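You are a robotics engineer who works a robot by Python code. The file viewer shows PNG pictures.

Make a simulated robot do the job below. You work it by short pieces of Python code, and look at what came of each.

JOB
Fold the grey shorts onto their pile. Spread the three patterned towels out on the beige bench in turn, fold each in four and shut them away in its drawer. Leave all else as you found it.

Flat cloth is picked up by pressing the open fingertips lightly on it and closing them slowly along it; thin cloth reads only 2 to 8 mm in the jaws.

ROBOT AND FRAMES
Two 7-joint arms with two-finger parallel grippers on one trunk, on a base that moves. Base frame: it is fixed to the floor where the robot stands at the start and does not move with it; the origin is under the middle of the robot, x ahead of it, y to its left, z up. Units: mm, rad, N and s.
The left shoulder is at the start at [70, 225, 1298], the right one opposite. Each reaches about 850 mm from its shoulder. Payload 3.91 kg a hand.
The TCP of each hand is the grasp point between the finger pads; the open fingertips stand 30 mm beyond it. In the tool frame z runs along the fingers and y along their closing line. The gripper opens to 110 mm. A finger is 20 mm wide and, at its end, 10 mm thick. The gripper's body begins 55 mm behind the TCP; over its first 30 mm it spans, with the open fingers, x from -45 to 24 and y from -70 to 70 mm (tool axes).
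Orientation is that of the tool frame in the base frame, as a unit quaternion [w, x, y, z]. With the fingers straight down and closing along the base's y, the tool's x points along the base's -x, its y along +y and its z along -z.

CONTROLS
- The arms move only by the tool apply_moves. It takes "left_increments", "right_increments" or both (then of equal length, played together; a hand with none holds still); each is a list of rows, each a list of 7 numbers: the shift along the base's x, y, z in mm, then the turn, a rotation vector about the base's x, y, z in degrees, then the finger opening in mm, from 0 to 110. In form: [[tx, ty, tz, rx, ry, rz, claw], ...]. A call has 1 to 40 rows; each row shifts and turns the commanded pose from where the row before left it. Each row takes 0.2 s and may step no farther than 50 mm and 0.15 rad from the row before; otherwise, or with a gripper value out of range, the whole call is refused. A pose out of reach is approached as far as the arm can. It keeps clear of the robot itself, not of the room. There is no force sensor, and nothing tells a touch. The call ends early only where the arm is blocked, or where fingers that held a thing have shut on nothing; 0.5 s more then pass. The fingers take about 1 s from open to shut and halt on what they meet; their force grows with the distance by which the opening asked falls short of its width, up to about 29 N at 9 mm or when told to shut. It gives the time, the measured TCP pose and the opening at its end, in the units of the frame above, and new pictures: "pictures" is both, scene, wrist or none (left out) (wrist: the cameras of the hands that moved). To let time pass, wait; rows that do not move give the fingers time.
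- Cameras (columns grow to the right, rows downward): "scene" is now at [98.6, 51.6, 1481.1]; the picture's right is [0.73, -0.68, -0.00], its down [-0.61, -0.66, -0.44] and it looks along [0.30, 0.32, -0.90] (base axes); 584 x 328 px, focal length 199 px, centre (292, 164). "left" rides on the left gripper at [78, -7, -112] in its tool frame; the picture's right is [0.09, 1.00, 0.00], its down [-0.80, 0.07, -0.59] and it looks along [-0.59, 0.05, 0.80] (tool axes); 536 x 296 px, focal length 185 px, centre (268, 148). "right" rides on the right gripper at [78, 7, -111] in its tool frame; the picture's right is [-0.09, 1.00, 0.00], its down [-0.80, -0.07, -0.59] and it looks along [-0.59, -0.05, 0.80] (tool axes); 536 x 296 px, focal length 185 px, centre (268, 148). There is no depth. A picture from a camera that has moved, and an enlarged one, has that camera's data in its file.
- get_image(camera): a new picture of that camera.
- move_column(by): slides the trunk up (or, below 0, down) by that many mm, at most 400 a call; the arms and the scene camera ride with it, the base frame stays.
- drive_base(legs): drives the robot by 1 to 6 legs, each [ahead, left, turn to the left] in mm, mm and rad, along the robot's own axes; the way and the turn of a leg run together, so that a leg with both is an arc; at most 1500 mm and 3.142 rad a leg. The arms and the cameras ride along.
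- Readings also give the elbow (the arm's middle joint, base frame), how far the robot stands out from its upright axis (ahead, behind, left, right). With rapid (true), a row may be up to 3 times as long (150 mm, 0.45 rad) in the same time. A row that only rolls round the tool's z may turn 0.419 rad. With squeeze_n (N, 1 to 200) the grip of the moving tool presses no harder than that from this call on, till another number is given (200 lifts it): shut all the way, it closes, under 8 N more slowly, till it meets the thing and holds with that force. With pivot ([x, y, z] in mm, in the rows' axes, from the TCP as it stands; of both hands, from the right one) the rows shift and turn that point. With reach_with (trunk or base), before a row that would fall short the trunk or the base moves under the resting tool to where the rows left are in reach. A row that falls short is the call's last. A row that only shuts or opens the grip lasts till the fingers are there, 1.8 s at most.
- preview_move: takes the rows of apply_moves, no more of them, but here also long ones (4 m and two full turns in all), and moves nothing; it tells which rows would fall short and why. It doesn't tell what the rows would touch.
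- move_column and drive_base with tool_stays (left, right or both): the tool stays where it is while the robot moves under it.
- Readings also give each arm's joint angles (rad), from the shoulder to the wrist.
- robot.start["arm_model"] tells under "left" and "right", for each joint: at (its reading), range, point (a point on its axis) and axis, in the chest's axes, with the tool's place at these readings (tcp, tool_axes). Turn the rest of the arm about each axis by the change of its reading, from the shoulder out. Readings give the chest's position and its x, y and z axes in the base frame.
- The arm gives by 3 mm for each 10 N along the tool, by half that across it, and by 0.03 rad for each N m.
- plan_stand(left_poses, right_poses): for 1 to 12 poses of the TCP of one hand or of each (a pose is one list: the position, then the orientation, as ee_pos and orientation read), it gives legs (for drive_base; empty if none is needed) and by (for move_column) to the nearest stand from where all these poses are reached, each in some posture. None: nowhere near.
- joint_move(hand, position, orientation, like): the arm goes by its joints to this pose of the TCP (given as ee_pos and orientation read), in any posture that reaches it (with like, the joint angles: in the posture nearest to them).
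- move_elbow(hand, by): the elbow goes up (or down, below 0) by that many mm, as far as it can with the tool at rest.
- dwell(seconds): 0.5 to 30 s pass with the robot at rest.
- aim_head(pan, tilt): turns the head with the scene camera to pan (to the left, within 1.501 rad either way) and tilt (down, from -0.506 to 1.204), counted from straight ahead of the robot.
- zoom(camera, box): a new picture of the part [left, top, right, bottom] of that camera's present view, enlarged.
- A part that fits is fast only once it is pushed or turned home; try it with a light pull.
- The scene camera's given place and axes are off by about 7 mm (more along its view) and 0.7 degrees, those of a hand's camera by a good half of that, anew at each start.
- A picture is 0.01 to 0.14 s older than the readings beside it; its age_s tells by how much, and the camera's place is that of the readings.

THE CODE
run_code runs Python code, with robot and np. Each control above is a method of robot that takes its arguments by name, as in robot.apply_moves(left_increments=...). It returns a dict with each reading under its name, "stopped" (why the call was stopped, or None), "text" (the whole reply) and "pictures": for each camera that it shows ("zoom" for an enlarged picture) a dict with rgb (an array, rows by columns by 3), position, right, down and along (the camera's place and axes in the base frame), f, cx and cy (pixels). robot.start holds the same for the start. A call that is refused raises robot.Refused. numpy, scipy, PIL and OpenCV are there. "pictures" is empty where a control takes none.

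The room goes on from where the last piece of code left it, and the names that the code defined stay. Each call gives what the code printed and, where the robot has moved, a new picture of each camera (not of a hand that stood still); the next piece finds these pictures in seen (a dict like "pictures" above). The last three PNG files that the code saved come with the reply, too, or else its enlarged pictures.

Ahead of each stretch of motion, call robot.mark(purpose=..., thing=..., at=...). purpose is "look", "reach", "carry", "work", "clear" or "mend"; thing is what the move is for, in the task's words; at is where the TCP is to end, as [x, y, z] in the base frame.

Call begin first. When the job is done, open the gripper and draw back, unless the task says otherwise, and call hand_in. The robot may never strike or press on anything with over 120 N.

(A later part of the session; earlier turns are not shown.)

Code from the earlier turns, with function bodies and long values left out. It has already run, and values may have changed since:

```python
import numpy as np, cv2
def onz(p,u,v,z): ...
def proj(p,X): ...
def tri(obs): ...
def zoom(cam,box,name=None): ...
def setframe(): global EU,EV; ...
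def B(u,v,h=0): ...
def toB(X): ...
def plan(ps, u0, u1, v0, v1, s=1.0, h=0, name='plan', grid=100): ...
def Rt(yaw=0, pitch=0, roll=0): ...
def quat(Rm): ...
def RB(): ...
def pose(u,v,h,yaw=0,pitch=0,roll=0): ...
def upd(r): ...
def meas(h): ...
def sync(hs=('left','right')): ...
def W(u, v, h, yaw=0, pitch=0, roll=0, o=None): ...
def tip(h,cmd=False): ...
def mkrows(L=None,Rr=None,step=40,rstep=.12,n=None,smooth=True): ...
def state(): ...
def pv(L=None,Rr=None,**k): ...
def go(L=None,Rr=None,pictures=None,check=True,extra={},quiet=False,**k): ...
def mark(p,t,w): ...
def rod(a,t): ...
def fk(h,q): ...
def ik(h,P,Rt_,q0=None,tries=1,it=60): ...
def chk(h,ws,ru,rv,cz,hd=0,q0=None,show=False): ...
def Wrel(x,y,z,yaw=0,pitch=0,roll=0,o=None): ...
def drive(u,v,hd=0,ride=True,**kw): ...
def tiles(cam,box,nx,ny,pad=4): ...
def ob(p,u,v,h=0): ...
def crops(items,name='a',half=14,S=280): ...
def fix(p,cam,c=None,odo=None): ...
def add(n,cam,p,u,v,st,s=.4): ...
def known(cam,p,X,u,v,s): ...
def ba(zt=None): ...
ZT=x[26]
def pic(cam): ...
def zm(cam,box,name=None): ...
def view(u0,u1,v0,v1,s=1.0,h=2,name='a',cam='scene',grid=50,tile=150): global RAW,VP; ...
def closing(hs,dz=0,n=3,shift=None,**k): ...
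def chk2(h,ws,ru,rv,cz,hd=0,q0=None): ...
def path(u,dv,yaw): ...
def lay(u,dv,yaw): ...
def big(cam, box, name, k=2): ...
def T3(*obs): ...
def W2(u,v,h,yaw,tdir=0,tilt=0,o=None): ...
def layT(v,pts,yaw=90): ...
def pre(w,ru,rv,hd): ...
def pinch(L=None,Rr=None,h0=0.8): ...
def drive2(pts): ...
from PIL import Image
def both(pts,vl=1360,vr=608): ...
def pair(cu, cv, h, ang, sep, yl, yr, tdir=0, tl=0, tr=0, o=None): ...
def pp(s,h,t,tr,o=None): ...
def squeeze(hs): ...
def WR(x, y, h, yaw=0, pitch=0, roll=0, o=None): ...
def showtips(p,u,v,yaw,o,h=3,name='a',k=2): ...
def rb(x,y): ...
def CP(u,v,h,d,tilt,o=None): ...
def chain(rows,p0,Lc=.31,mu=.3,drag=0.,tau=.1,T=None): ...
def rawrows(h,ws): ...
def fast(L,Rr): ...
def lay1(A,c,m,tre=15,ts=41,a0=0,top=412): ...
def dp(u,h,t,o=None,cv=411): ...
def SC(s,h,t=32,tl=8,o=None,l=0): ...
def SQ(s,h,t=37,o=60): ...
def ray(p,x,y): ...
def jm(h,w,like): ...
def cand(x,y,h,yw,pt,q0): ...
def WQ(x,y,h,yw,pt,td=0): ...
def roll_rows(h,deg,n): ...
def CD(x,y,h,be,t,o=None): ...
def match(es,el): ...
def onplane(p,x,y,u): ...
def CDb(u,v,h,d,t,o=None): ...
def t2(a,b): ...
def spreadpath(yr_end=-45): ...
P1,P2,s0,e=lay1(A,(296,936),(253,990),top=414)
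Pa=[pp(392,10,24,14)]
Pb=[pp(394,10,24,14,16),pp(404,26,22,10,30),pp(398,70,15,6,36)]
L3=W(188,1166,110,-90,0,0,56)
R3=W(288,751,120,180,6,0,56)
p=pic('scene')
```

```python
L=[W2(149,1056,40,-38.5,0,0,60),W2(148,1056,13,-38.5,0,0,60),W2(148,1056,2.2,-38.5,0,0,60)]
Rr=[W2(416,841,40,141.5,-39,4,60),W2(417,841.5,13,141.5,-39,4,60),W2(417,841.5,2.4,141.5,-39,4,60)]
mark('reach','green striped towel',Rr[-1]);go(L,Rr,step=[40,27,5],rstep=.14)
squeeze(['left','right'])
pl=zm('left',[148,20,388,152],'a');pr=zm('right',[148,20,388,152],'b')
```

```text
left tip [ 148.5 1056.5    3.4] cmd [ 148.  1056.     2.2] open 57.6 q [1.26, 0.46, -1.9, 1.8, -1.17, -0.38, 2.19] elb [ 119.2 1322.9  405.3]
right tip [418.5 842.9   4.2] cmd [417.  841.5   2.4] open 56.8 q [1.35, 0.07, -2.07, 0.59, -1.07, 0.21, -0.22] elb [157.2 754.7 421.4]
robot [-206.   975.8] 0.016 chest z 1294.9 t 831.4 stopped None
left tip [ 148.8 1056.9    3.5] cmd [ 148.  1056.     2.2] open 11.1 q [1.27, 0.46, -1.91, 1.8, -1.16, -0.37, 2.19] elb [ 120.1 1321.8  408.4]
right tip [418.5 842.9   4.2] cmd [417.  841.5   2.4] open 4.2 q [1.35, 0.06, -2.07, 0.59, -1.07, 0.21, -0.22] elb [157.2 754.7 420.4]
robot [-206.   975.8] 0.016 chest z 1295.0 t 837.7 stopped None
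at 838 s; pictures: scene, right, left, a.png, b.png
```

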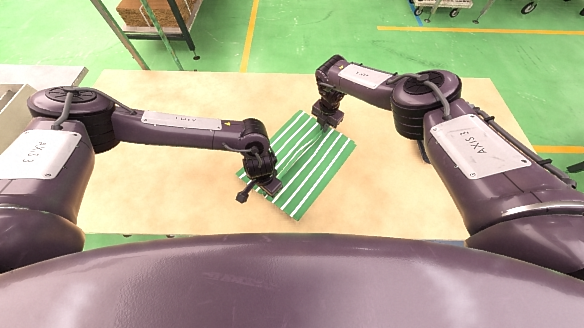

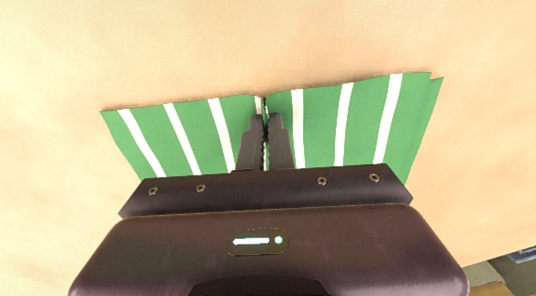

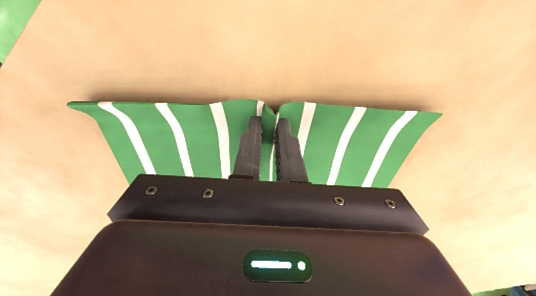

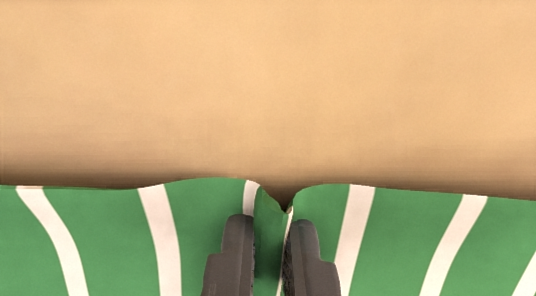

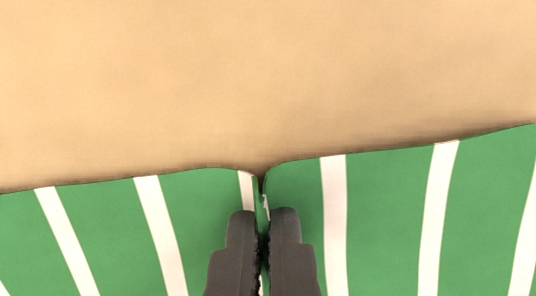

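```python
A2=np.degrees(np.arctan2(1056-841.5,148-417));SEP2=float(np.hypot(1056-841.5,148-417))+1
a=pair(282.5,948.7,70,A2,SEP2,-180,0,-39,0,4)
mark('work','green striped towel',a[1]);go([a[0]],[a[1]],step=20)
pl=zm('left',[68,20,468,240],'a');pr=zm('right',[68,20,468,240],'b');zm('scene',[220,100,420,225],'c');
```

```text
left tip [ 147.8 1057.    70.4] cmd [ 147.6 1056.3   70. ] open 10.7 q [1.44, 0.49, -1.89, 1.96, -1.26, -0.25, 2.33] elb [ 128.5 1329.5  454.4]
right tip [417.  840.7  69.4] cmd [417.4 841.1  70. ] open 4.2 q [1.49, 0.19, -1.99, 0.84, -1.18, 0.15, -0.16] elb [163.  717.2 464.4]
robot [-206.   975.8] 0.016 chest z 1294.4 t 839.5 stopped None
at 840 s; pictures: scene, right, left, a.png, b.png, c.png
```

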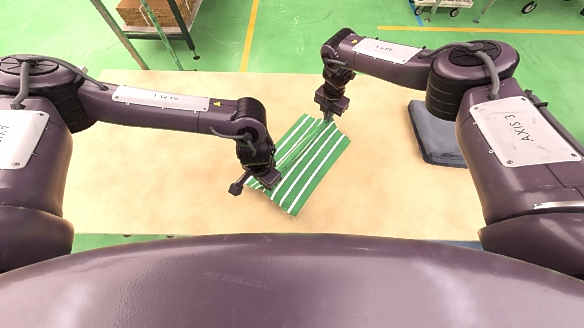

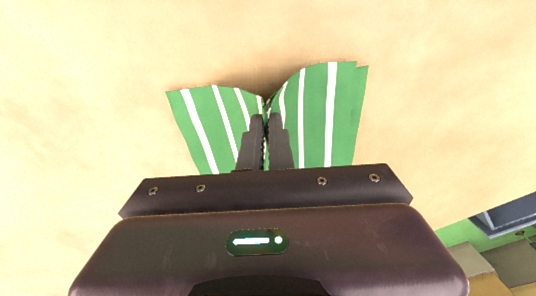

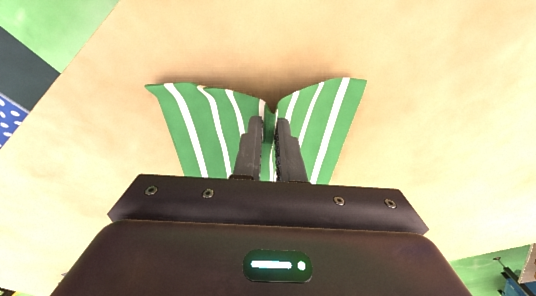

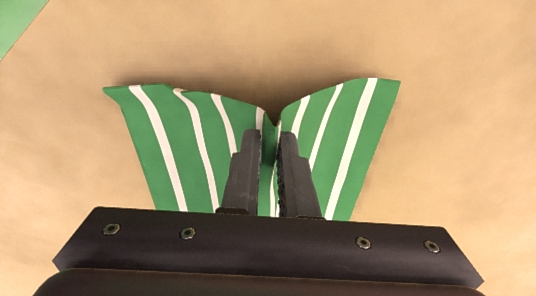

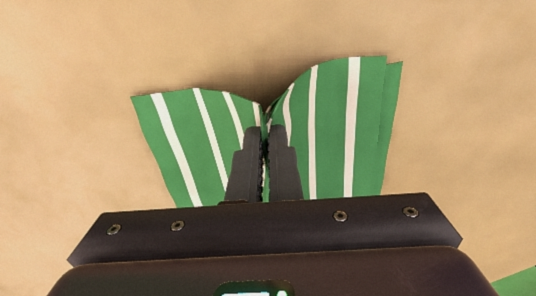

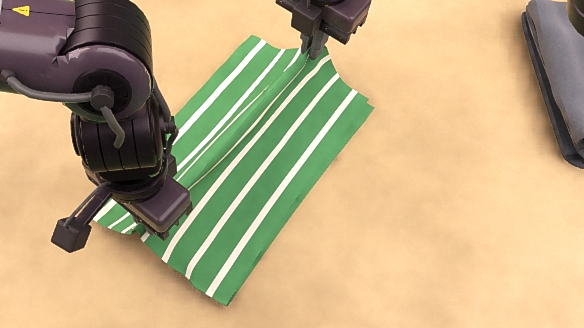

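```python
P=[pair(281,950,135,136,SEP2,-180,0,-39,0,3),pair(273,964,185,115,SEP2+1,-180,0,0,3,3),pair(258,983,195,91,SEP2+1,-180,0,0,8,8)]
mark('carry','green striped towel',P[-1][1]);go([p[0] for p in P],[p[1] for p in P],step=28)
pl=zm('left',[148,20,388,152],'a');pr=zm('right',[148,20,388,152],'b');ps=big('scene',[200,100,390,200],'c')
```

```text
left tip [ 253.9 1156.4  195.7] cmd [ 255. 1156.  195.] open 11.1 q [1.96, 0.74, -2.07, 2.0, -1.2, 0.04, 1.22] elb [  76.5 1394.   576.4]
right tip [259.3 809.7 194.8] cmd [261. 810. 195.] open 4.1 q [1.86, 0.77, -1.95, 1.99, -1.28, -0.01, 1.2] elb [ 90.8 560.  554.4]
robot [-206.   975.8] 0.016 chest z 1295.1 t 842.9 stopped None
at 844 s; pictures: scene, right, left, a.png, b.png, c.png
```

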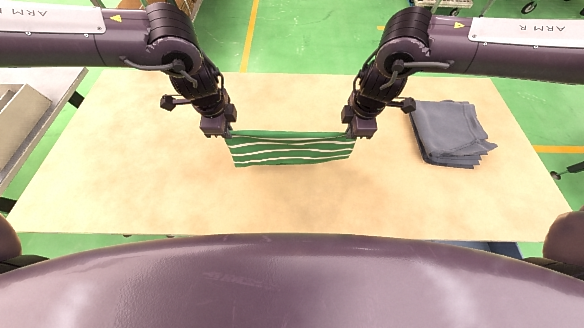

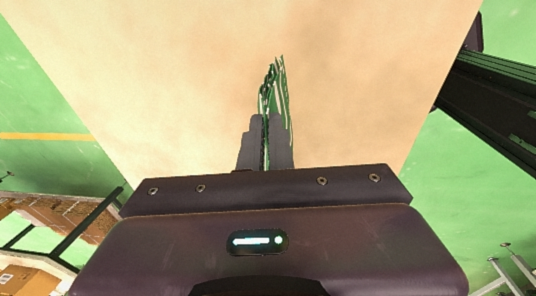

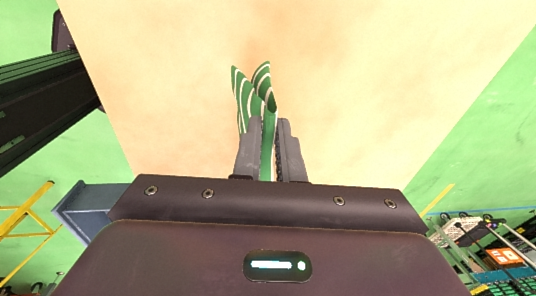

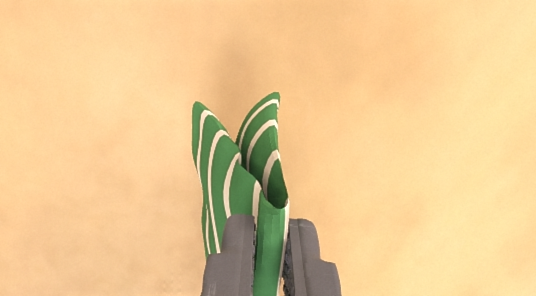

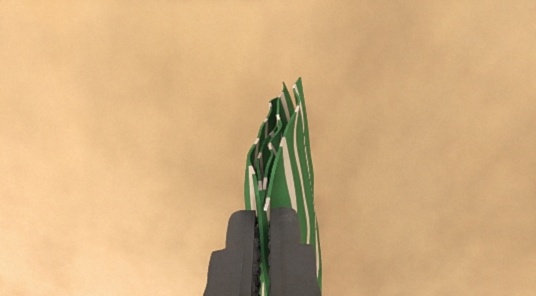

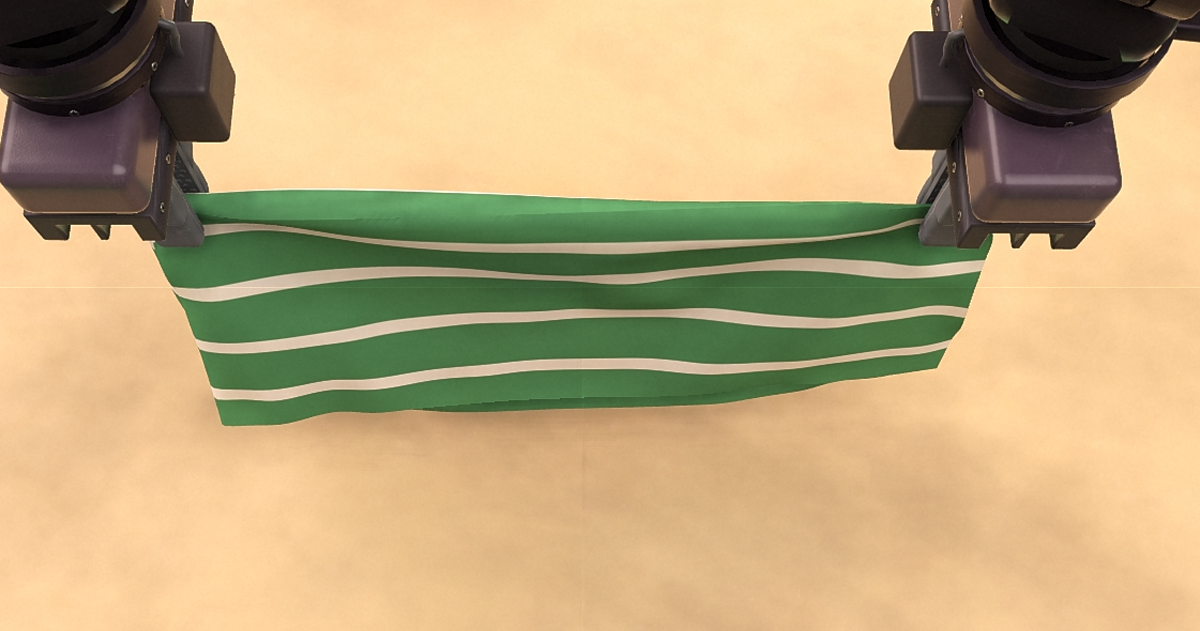

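```python
mark('carry','green striped towel',W(-86,232,195,90,8));drive(-550,402,0)
pl=zm('left',[148,0,388,152],'a');pr=zm('right',[168,20,408,172],'b');ps=big('scene',[200,110,390,240],'c')
```

```text
left tip [-85.5 570.9 194.4] cmd [-85.5 570.9 194.4] open 11.1 q [1.96, 0.74, -2.07, 2.0, -1.2, 0.04, 1.22] elb [-254.9  813.1  576.4]
right tip [-93.  223.9 194.5] cmd [-93.  223.9 194.5] open 4.1 q [1.86, 0.77, -1.95, 1.98, -1.28, -0.01, 1.2] elb [-271.8  -19.7  554.4]
robot [-554.6  407. ] -0.026 chest z 1295.0 t 848.2 stopped None
at 850 s; pictures: scene, right, left, a.png, b.png, c.png
```

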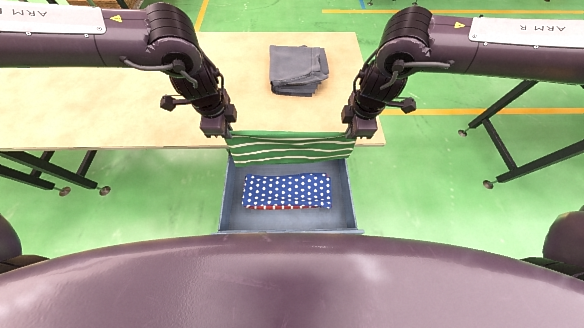

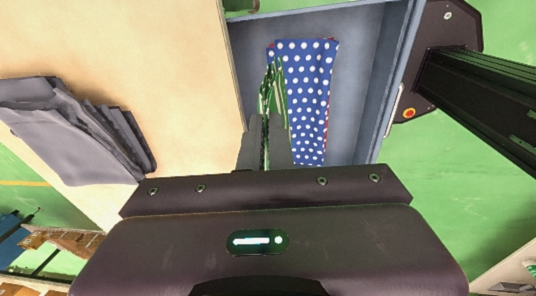

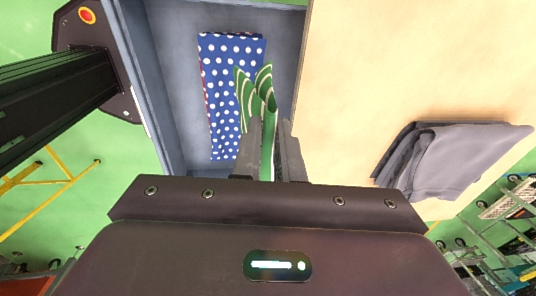

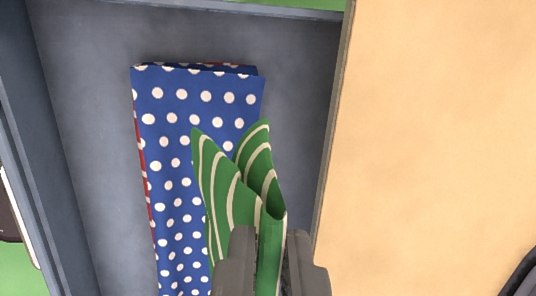

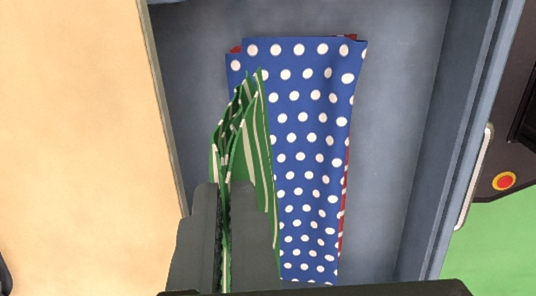

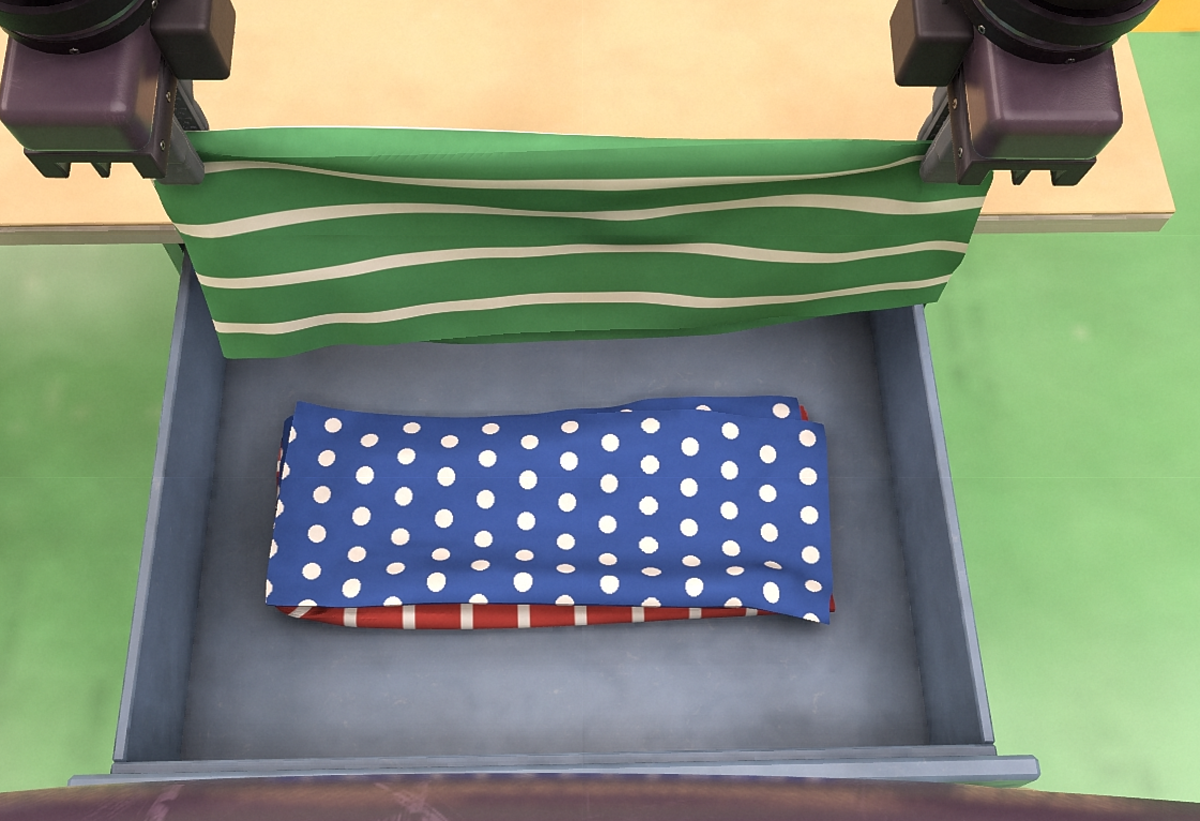

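```python
def dp(u,h,t,o=None,cv=408): return pair(u,cv,h,90,SEP2+1,-180,0,0,t,t,o)
D=[dp(-60,95,18),dp(-25,12,30),dp(-23,-12,32),dp(-64,-42,32),dp(-120,-86,26),dp(-162,-126,19)]
mark('carry','green striped towel',dp(-186,-152,14)[1]);go([a[0] for a in D],[a[1] for a in D],step=[38,36,20,25,28,25])
pl=zm('left',[168,20,428,165],'a');pr=zm('right',[108,20,368,165],'b');big('scene',[200,130,390,245],'c');
```

```text
left tip [-161.6  580.4 -125.9] cmd [-162.  581. -126.] open 11.1 q [1.02, 0.69, -2.14, 1.63, -0.36, -0.69, 0.7] elb [-274.   802.1  361.4]
right tip [-161.5  233.9 -125.9] cmd [-162.  235. -126.] open 4.1 q [1.03, 0.63, -2.14, 1.6, -0.39, -0.68, 0.72] elb [-281.6   12.4  358.4]
robot [-554.7  406.7] -0.026 chest z 1295.2 t 854.2 stopped None
at 854 s; pictures: scene, right, left, a.png, b.png, c.png
```

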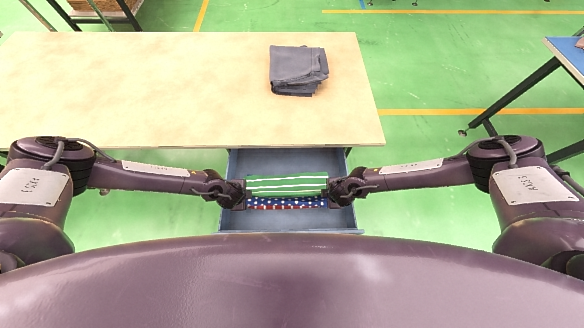

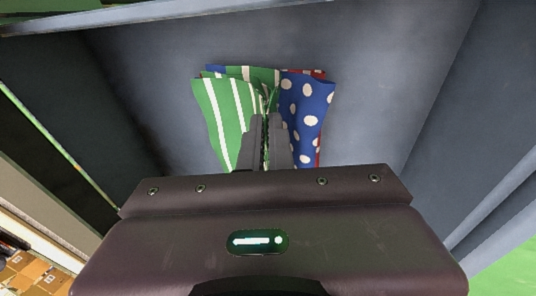

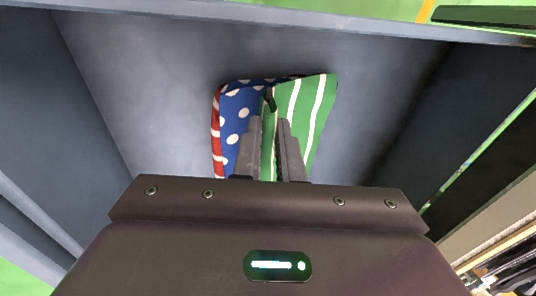

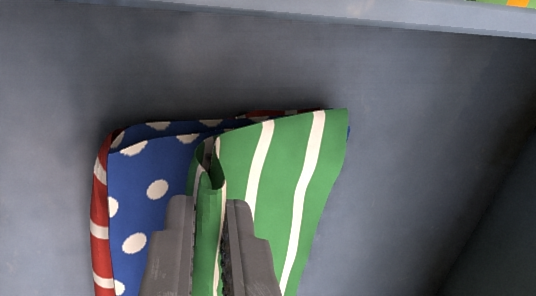

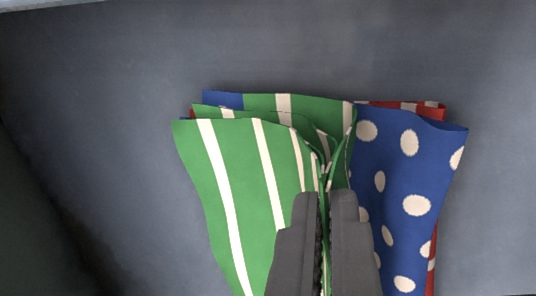

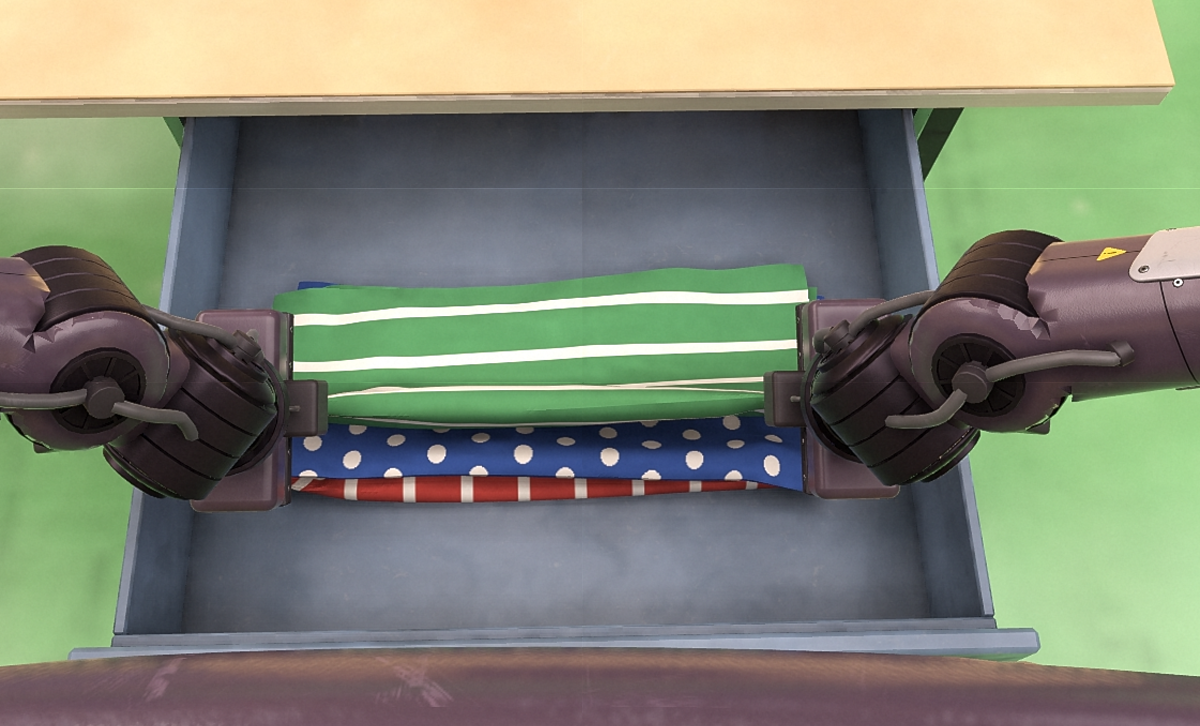

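```python
D=[dp(-190,-153,14)]
go([a[0] for a in D],[a[1] for a in D],step=14,quiet=True)
D=[dp(-192,-153,13,22),dp(-207,-146,6,30),dp(-212,-122,3,34),dp(-215,-20,3,36)]
mark('clear','green striped towel',D[-1][1]);go([a[0] for a in D],[a[1] for a in D],n=[3,2,2,3])
pl=zm('left',[178,20,478,185],'a');pr=zm('right',[78,20,378,185],'b');ps=big('scene',[200,130,390,245],'c')
```

```text
left tip [-213.9  580.8  -19.6] cmd [-215.  581.  -20.] open 37.1 q [1.2, 0.84, -1.97, 1.96, -0.98, -0.52, 1.04] elb [-276.5  835.   412.4]
right tip [-214.2  234.6  -20.2] cmd [-215.  235.  -20.] open 34.3 q [1.22, 0.76, -1.98, 1.92, -0.99, -0.5, 1.05] elb [-280.8  -19.2  410.4]
robot [-554.7  406.7] -0.026 chest z 1294.9 t 858.0 stopped None
at 858 s; pictures: scene, right, left, a.png, b.png, c.png
```

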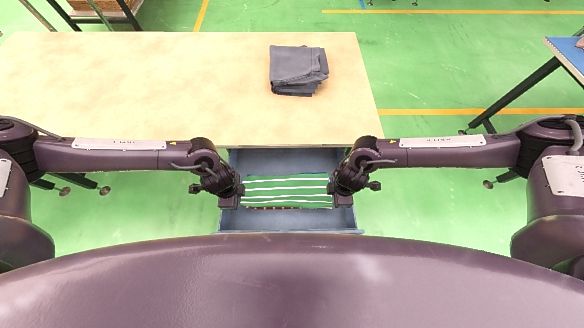

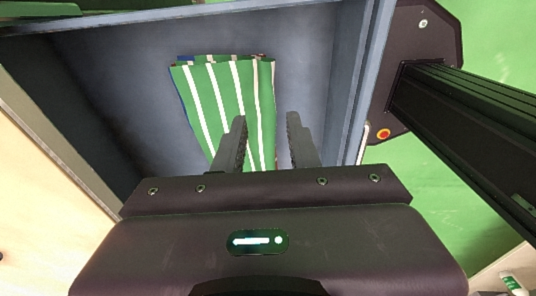

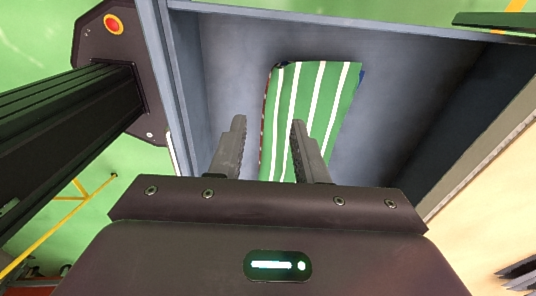

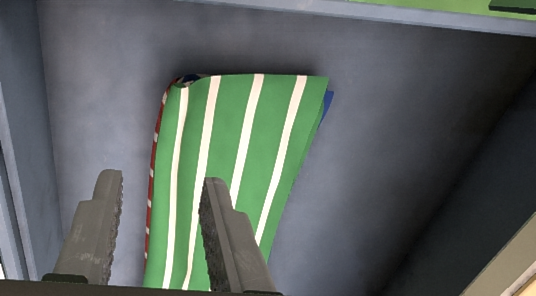

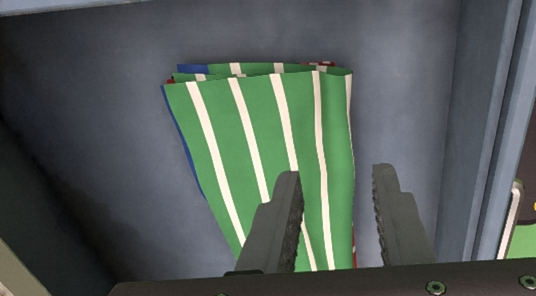

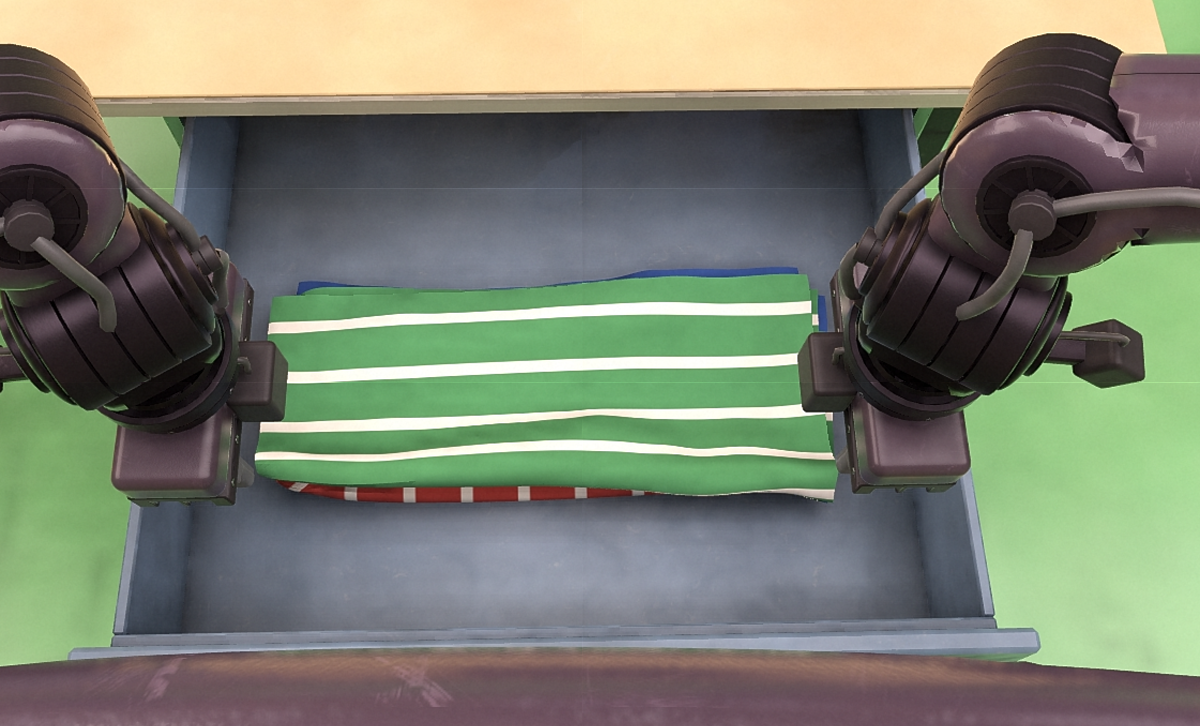

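```python
state()
ps=pic('scene'); pl=pic('left'); pr=pic('right')
from PIL import Image
Image.fromarray(ps['rgb']).resize((1168,656),Image.LANCZOS).save('s.png')
Image.fromarray(pl['rgb']).resize((1072,592),Image.LANCZOS).save('l.png')
Image.fromarray(pr['rgb']).resize((1072,592),Image.LANCZOS).save('r.png')
```

```text
left tip [-213.9  580.8  -19.6] cmd [-215.  581.  -20.] open 37.1 q [1.2, 0.84, -1.97, 1.96, -0.98, -0.52, 1.04] elb [-276.5  835.   412.4]
right tip [-214.2  234.6  -20.2] cmd [-215.  235.  -20.] open 34.3 q [1.22, 0.76, -1.98, 1.92, -0.99, -0.5, 1.05] elb [-280.8  -19.2  410.4]
robot [-554.7  406.7] -0.026 chest z 1294.9 t 858.0 stopped None
at 858 s; pictures: s.png, l.png, r.png
```

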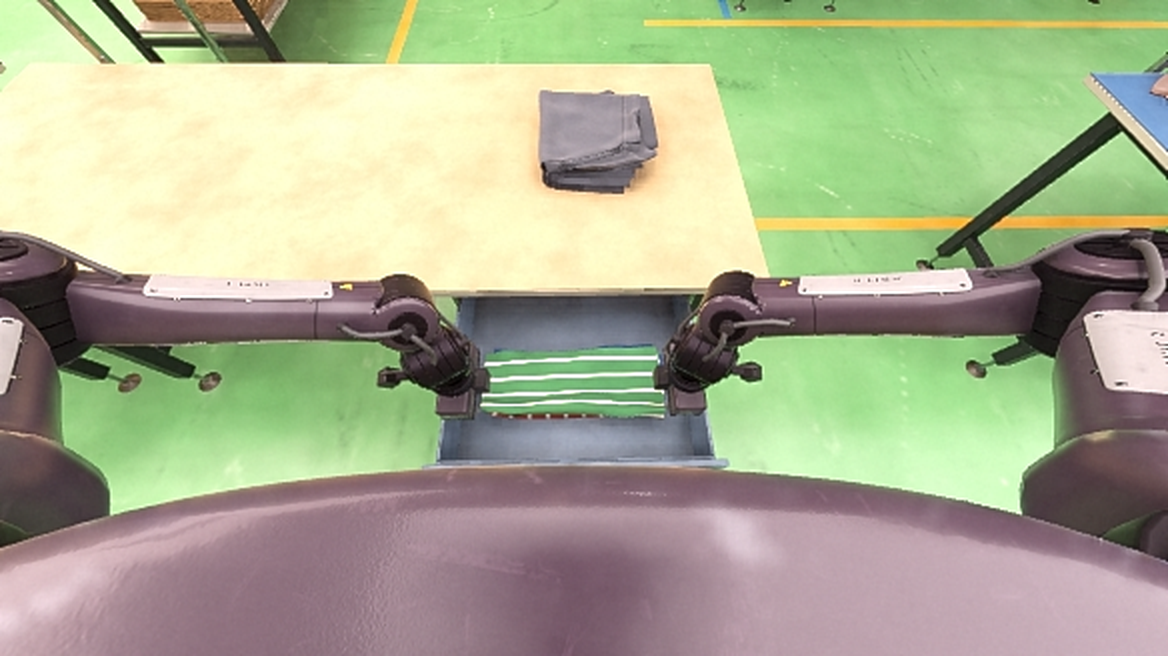

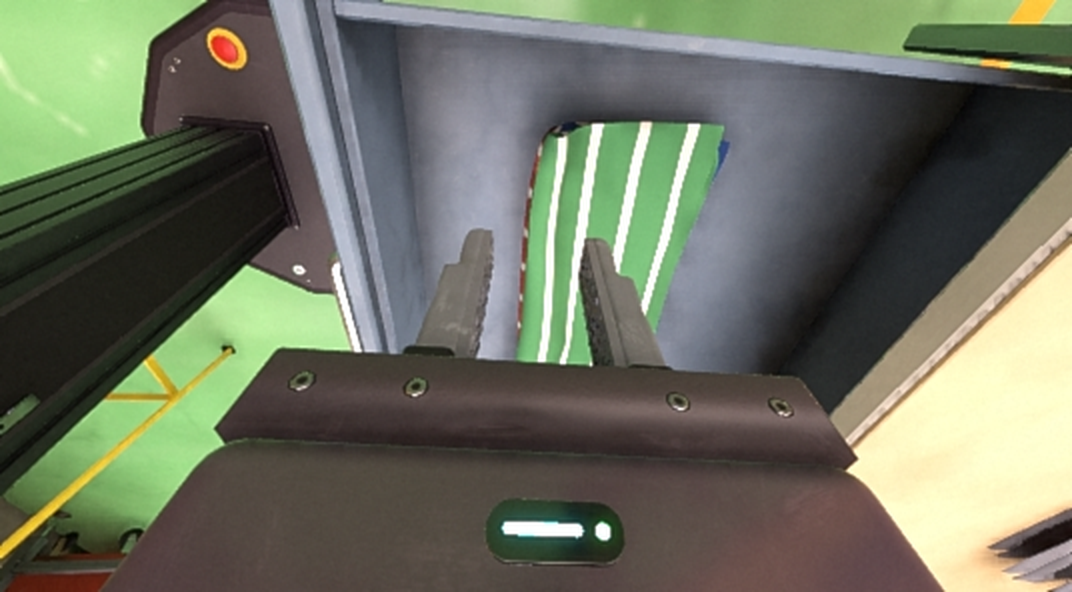

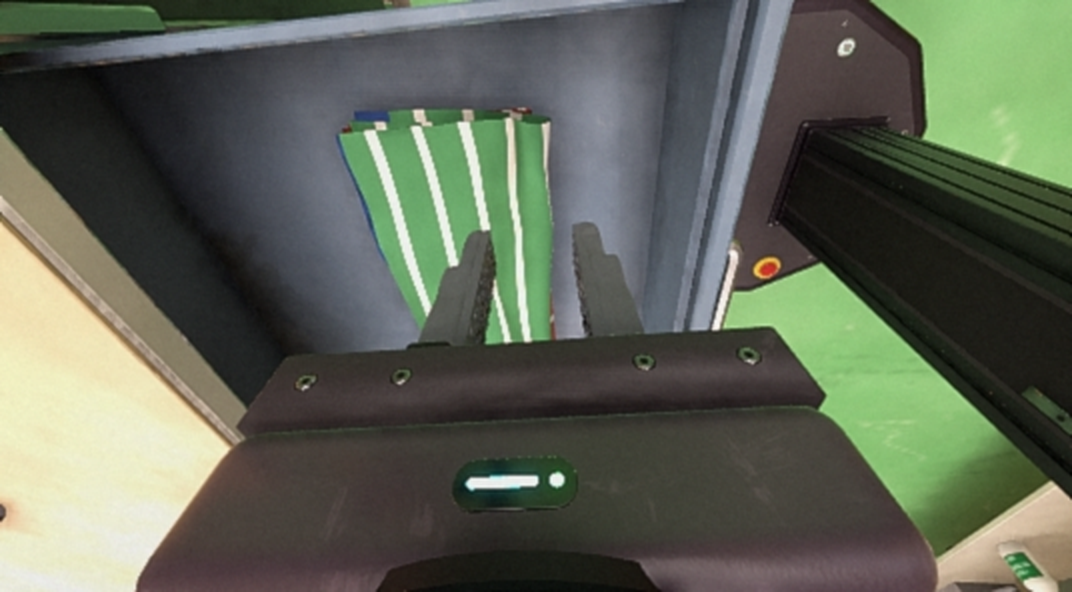

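```python
S=big('scene',[215,150,375,240],'S')
Lz=big('left',[230,40,390,130],'Lz')
Rz=big('right',[150,35,310,125],'Rz')
```

```text
at 858 s; pictures: S.png, Lz.png, Rz.png
```

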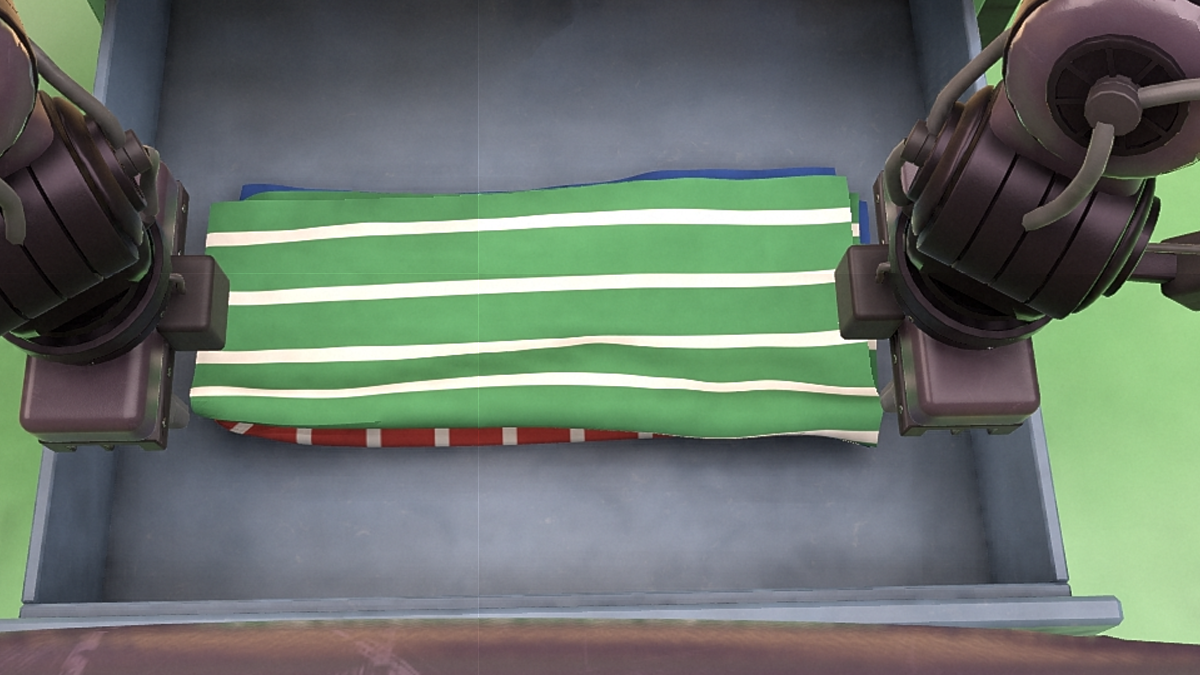

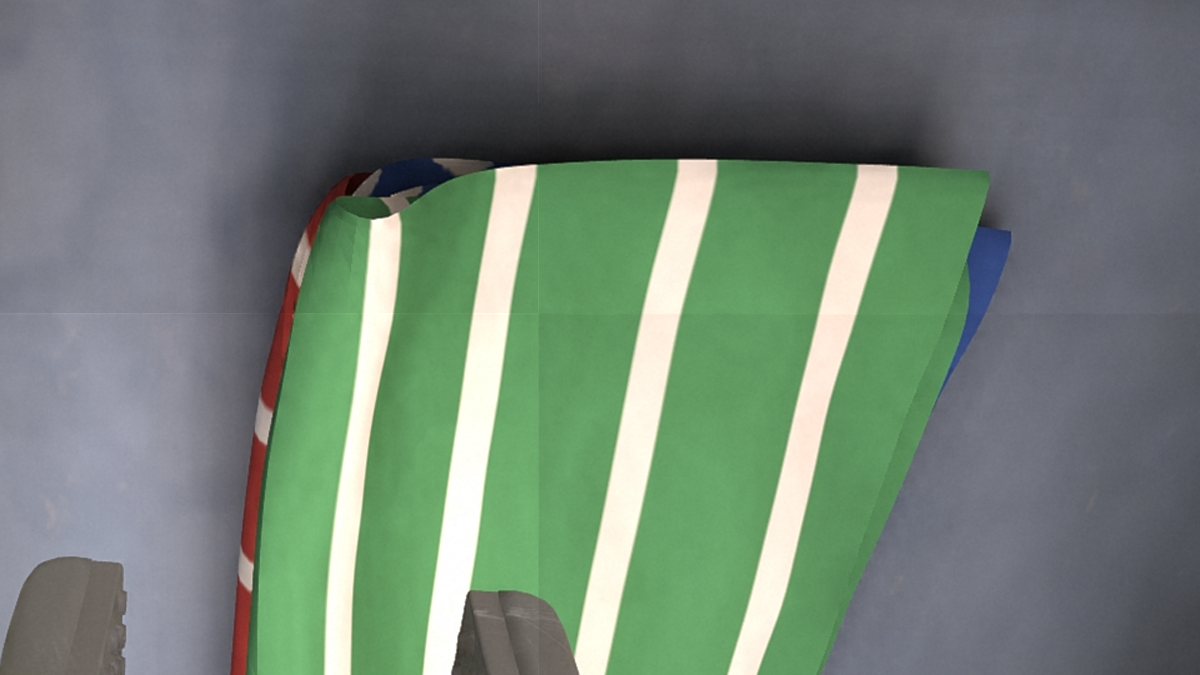

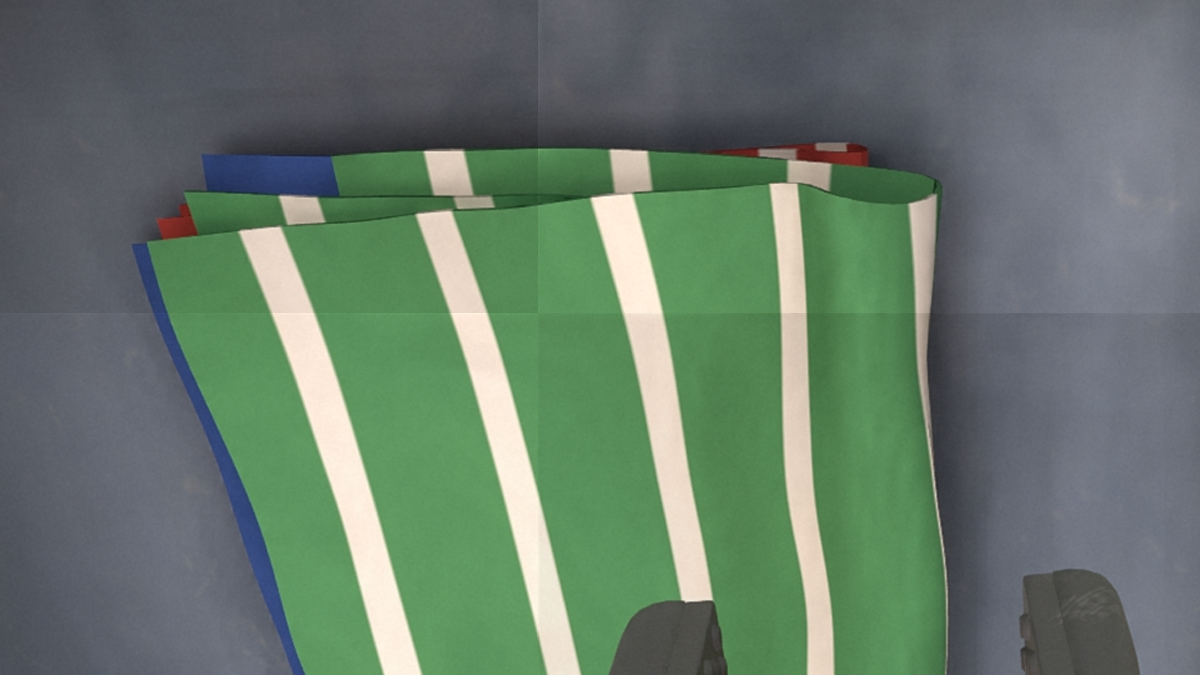

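```python
print(T3((S,191,391),(Lz,386,217)),T3((S,195,358),(Lz,517,167)),T3((S,210,202),(Lz,990,172)))
print(T3((S,877,436),(Rz,922,200)),T3((S,848,177),(Rz,147,242)))
# handle ends as seen by the hand cameras
for p,xy in ((pl,(336/2,268/2)),(pr,(733/2,255/2))):
    print(toB(onz(p,xy[0],xy[1],ZT-168)))
for v,pit in ((401,60),(370,60),(355,60),(355,50),(401,50)):
    d=np.array([np.sin(np.radians(pit)),-np.cos(np.radians(pit))])
    tipu,tiph=np.array([-377,-168])+19.7*d
    ws=[W(-330,270,-20,90,25,o=42),W(tipu-62*d[0],v,tiph-62*d[1]+15,90,pit,o=42),W(tipu,v,tiph,90,pit,o=42)]
    print(v,pit,tipu,tiph);pv(None,ws+[W(tipu+340,v,tiph,90,pit,o=42)])
    print(chk2('right',ws+[W(tipu+340,v,tiph,90,pit,o=42)],-554.7,406.7,1295,-0.026))
```

```text
(array([-191.,  602., -141.]), array([1.2, 1.2])) (array([-164.,  607., -163.]), array([1.8, 1.8])) (array([ -63.,  610., -174.]), array([0.1, 0.1]))
(array([-217.,  215., -170.]), array([0., 0.])) (array([ -51.,  213., -180.]), array([0.9, 0.9]))
[-373.9  473.8 -168. ]
[-374.3  333.8 -168. ]
401 60 -359.93929954544654 -177.85
21 rows: right hand would fall short: row 9, 10, 13, 14, 15, 16 (row 9: the arm would meet the robot's body; short by 32.0 mm and 0.087 rad; the last pose is in reach with the trunk moved by -100.0 mm; with reach_with the robot looks for a place from which the rows are in reach)
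[(0, [1.2, 0.6, -2.5, 2.2, -0.4, -1.3, 1.1]), (1, [0.2, -0.3, -2.5, 0.8, -1.3, -1.9, 2.2]), (38, [0.4, -0.3, -2.5, 0.9, -1.0, -1.7, 1.9]), (7, [0.5, -0.3, -2.5, 0.1, 0.1, -0.7, 0.8])]
370 60 -359.93929954544654 -177.85
21 rows: right hand would fall short: row 9, 10, 12, 13, 14, 15, 16, 17, 18, 19, 20 (row 9: the arm would meet the robot's body; short by 28.0 mm and 0.087 rad; the last pose is in reach with the trunk moved by -50.0 mm; with reach_with the robot looks for a place from which the rows are in reach)
[(0, [1.2, 0.6, -2.5, 2.2, -0.4, -1.3, 1.1]), (0, [0.3, -0.2, -2.5, 1.0, -1.1, -1.9, 2.1]), (37, [0.4, -0.2, -2.5, 0.9, -1.1, -1.7, 2.1]), (0, [0.5, -0.2, -2.4, 0.2, 0.3, -0.7, 0.6])]
355 60 -359.93929954544654 -177.85
21 rows: right hand would fall short: row 9, 10, 12, 13, 14, 15, 16, 17, 18, 19, 20, 21 (row 9: the arm would meet the robot's body; short by 27.0 mm and 0.087 rad; another posture of the arm reaches the last pose; with reach_with the robot looks for a place from which the rows are in reach)
[(0, [1.2, 0.6, -2.5, 2.2, -0.4, -1.3, 1.1]), (0, [0.3, -0.1, -2.5, 1.0, -1.1, -1.9, 2.1]), (36, [0.4, -0.2, -2.5, 0.9, -1.2, -1.7, 2.1]), (0, [0.5, -0.2, -2.2, 0.2, 0.5, -0.6, 0.4])]
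355 50 -361.90892447055614 -180.66291591082484
20 rows: right hand would fall short: row 9, 10, 11, 12, 13, 14, 15, 16, 17, 18, 19, 20 (row 9: the arm would meet the robot's body; short by 13.0 mm and 0.035 rad; another posture of the arm reaches the last pose; with reach_with the robot looks for a place from which the rows are in reach)
[(0, [1.2, 0.6, -2.5, 2.2, -0.4, -1.3, 1.1]), (0, [0.5, -0.1, -2.5, 1.4, -0.9, -1.8, 1.9]), (33, [0.5, -0.1, -2.5, 1.2, -0.8, -1.6, 1.8]), (0, [0.5, 0.0, -1.6, 0.6, 0.5, -0.5, -0.2])]
401 50 -361.90892447055614 -180.66291591082484
20 rows: right hand would fall short: row 9, 10, 11 (row 9: the arm would meet the robot's body; short by 15.0 mm and 0.035 rad; another posture of the arm reaches the last pose; with reach_with the robot looks for a place from which the rows are in reach)
[(0, [1.2, 0.6, -2.5, 2.2, -0.4, -1.3, 1.1]), (0, [0.5, -0.2, -2.5, 1.3, -0.8, -1.7, 1.7]), (27, [0.5, -0.2, -2.5, 1.2, -0.4, -1.6, 1.4]), (0, [0.5, -0.2, -1.8, 0.3, 0.4, -0.5, -0.0])]
at 858 s; pictures: scene
```

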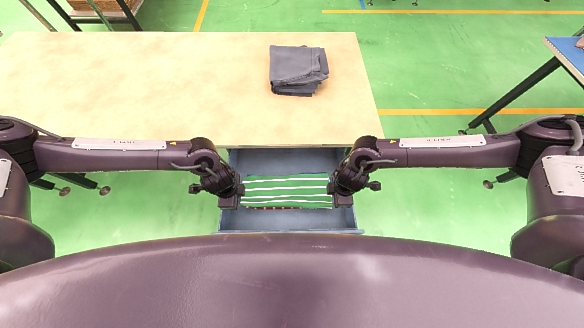

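```python
state()
for v,pit in ((401,25),(401,35),(365,35),(401,42)):
    d=np.array([np.sin(np.radians(pit)),-np.cos(np.radians(pit))])
    tipu,tiph=np.array([-376,-168])+20*d
    ws=[W(-340,290,-25,90,pit*.6,o=42),W(tipu-60*d[0],v,tiph-60*d[1],90,pit,o=42),W(tipu,v,tiph,90,pit,o=42)]
    print('handle',v,pit,tipu,tiph);pv(None,ws+[W(tipu+340,v,tiph,90,pit,o=42)])
for v,p0,p1,yaw in ((330,35,55,90),(300,40,55,90),(300,50,50,90),(330,45,55,90),(380,35,55,90)):
    ws=[W(-345,v-30,-30,yaw,p0*.7,o=10),W(-362,v,-105,yaw,p0,o=0),W(-335,v,-118,yaw,p0,o=0),W(4,v,-118,yaw,p1,o=0)]
    print('panel',v,p0,p1);pv(None,ws)
```

```text
left tip [-213.9  580.8  -19.6] cmd [-215.  581.  -20.] open 37.1 q [1.2, 0.84, -1.97, 1.96, -0.98, -0.52, 1.04] elb [-276.5  835.   412.4]
right tip [-214.2  234.6  -20.2] cmd [-215.  235.  -20.] open 34.3 q [1.22, 0.76, -1.98, 1.92, -0.99, -0.5, 1.05] elb [-280.8  -19.2  410.4]
robot [-554.7  406.7] -0.026 chest z 1294.9 t 858.0 stopped None
handle 401 25 -367.547634765186 -186.126155740733
22 rows: every row is in reach
handle 401 35 -364.52847127297906 -184.38304088577985
21 rows: every row is in reach
handle 365 35 -364.52847127297906 -184.38304088577985
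20 rows: right hand would fall short: row 9, 10 (row 9: joint 3 at its end (1 is at the shoulder); short by 12.0 mm and 0.0 rad; another posture of the arm reaches the last pose; with reach_with the robot looks for a place from which the rows are in reach)
handle 401 42 -362.61738787282286 -182.86289650954788
21 rows: right hand would fall short: row 10, 11 (row 10: joint 3 at its end (1 is at the shoulder); short by 9.0 mm and 0.0 rad; another posture of the arm reaches the last pose; with reach_with the robot looks for a place from which the rows are in reach)
panel 330 35 55
18 rows: right hand would fall short: row 10, 11 (row 10: joint 3 at its end (1 is at the shoulder); short by 17.0 mm and 0.017 rad; another posture of the arm reaches the last pose; with reach_with the robot looks for a place from which the rows are in reach)
panel 300 40 55
18 rows: right hand would fall short: row 9, 10, 11, 12, 13, 14, 15, 16, 17, 18 (row 9: joint 3 at its end (1 is at the shoulder); short by 25.0 mm and 0.0 rad; another posture of the arm reaches the last pose; with reach_with the robot looks for a place from which the rows are in reach)
panel 300 50 50
18 rows: right hand would fall short: row 8 (row 8: the arm would meet the robot's body; short by 10.0 mm and 0.035 rad; another posture of the arm reaches the last pose; with reach_with the robot looks for a place from which the rows are in reach)
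panel 330 45 55
18 rows: right hand would fall short: row 10, 11, 12, 13, 14, 15, 16, 17, 18 (row 10: joint 3 at its end (1 is at the shoulder); short by 20.0 mm and 0.017 rad; another posture of the arm reaches the last pose; with reach_with the robot looks for a place from which the rows are in reach)
panel 380 35 55
19 rows: every row is in reach
at 858 s; pictures: scene
```

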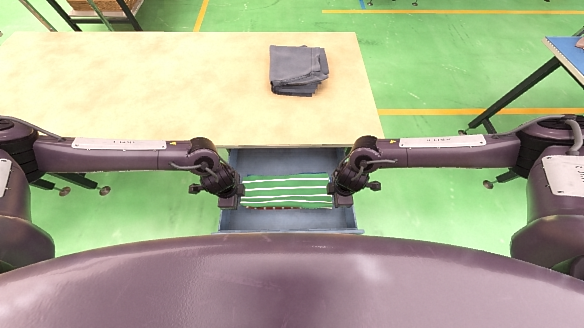

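```python
pit=35;d=np.array([np.sin(np.radians(pit)),-np.cos(np.radians(pit))])
bar=np.array([-375.5,-168]);g=bar+16*d;pre=g-48*d
ws=[W(-345,305,-30,90,20,o=38),W(-388,385,-92,90,31,o=38),W(pre[0],401,pre[1],90,pit,o=38)]
t=pv(None,ws+[W(g[0],401,g[1],90,pit,o=38),W(g[0]+342,401,g[1],90,pit,o=38)])
if 'every row' in t:
    mark('reach','drawer handle',W(g[0],401,g[1],90,pit))
    go(None,ws,step=35)
    pr2=pic('right');Image.fromarray(pr2['rgb']).resize((1072,592),Image.LANCZOS).save('r.png')
    for v in (320,360,401,482): print(v,proj(pr2,B(bar[0],v,bar[1]))*2)
```

```text
22 rows: every row is in reach
left tip [-214.2  581.1  -20.1] cmd [-215.  581.  -20.] open 37.1 q [1.2, 0.83, -1.97, 1.95, -0.98, -0.52, 1.04] elb [-276.5  835.   411.4]
right tip [-394.   400.6 -142. ] cmd [-393.9  401.  -141.8] open 37.2 q [0.65, -0.06, -2.47, 1.48, -0.53, -1.46, 1.41] elb [-320.   205.5  249.4]
robot [-554.7  406.7] -0.026 chest z 1294.6 t 860.8 stopped None
320 [512.4  24. ]
360 [523.3 134.5]
401 [531.7 219. ]
482 [543.2 335.1]
at 861 s; pictures: scene, right, r.png
```

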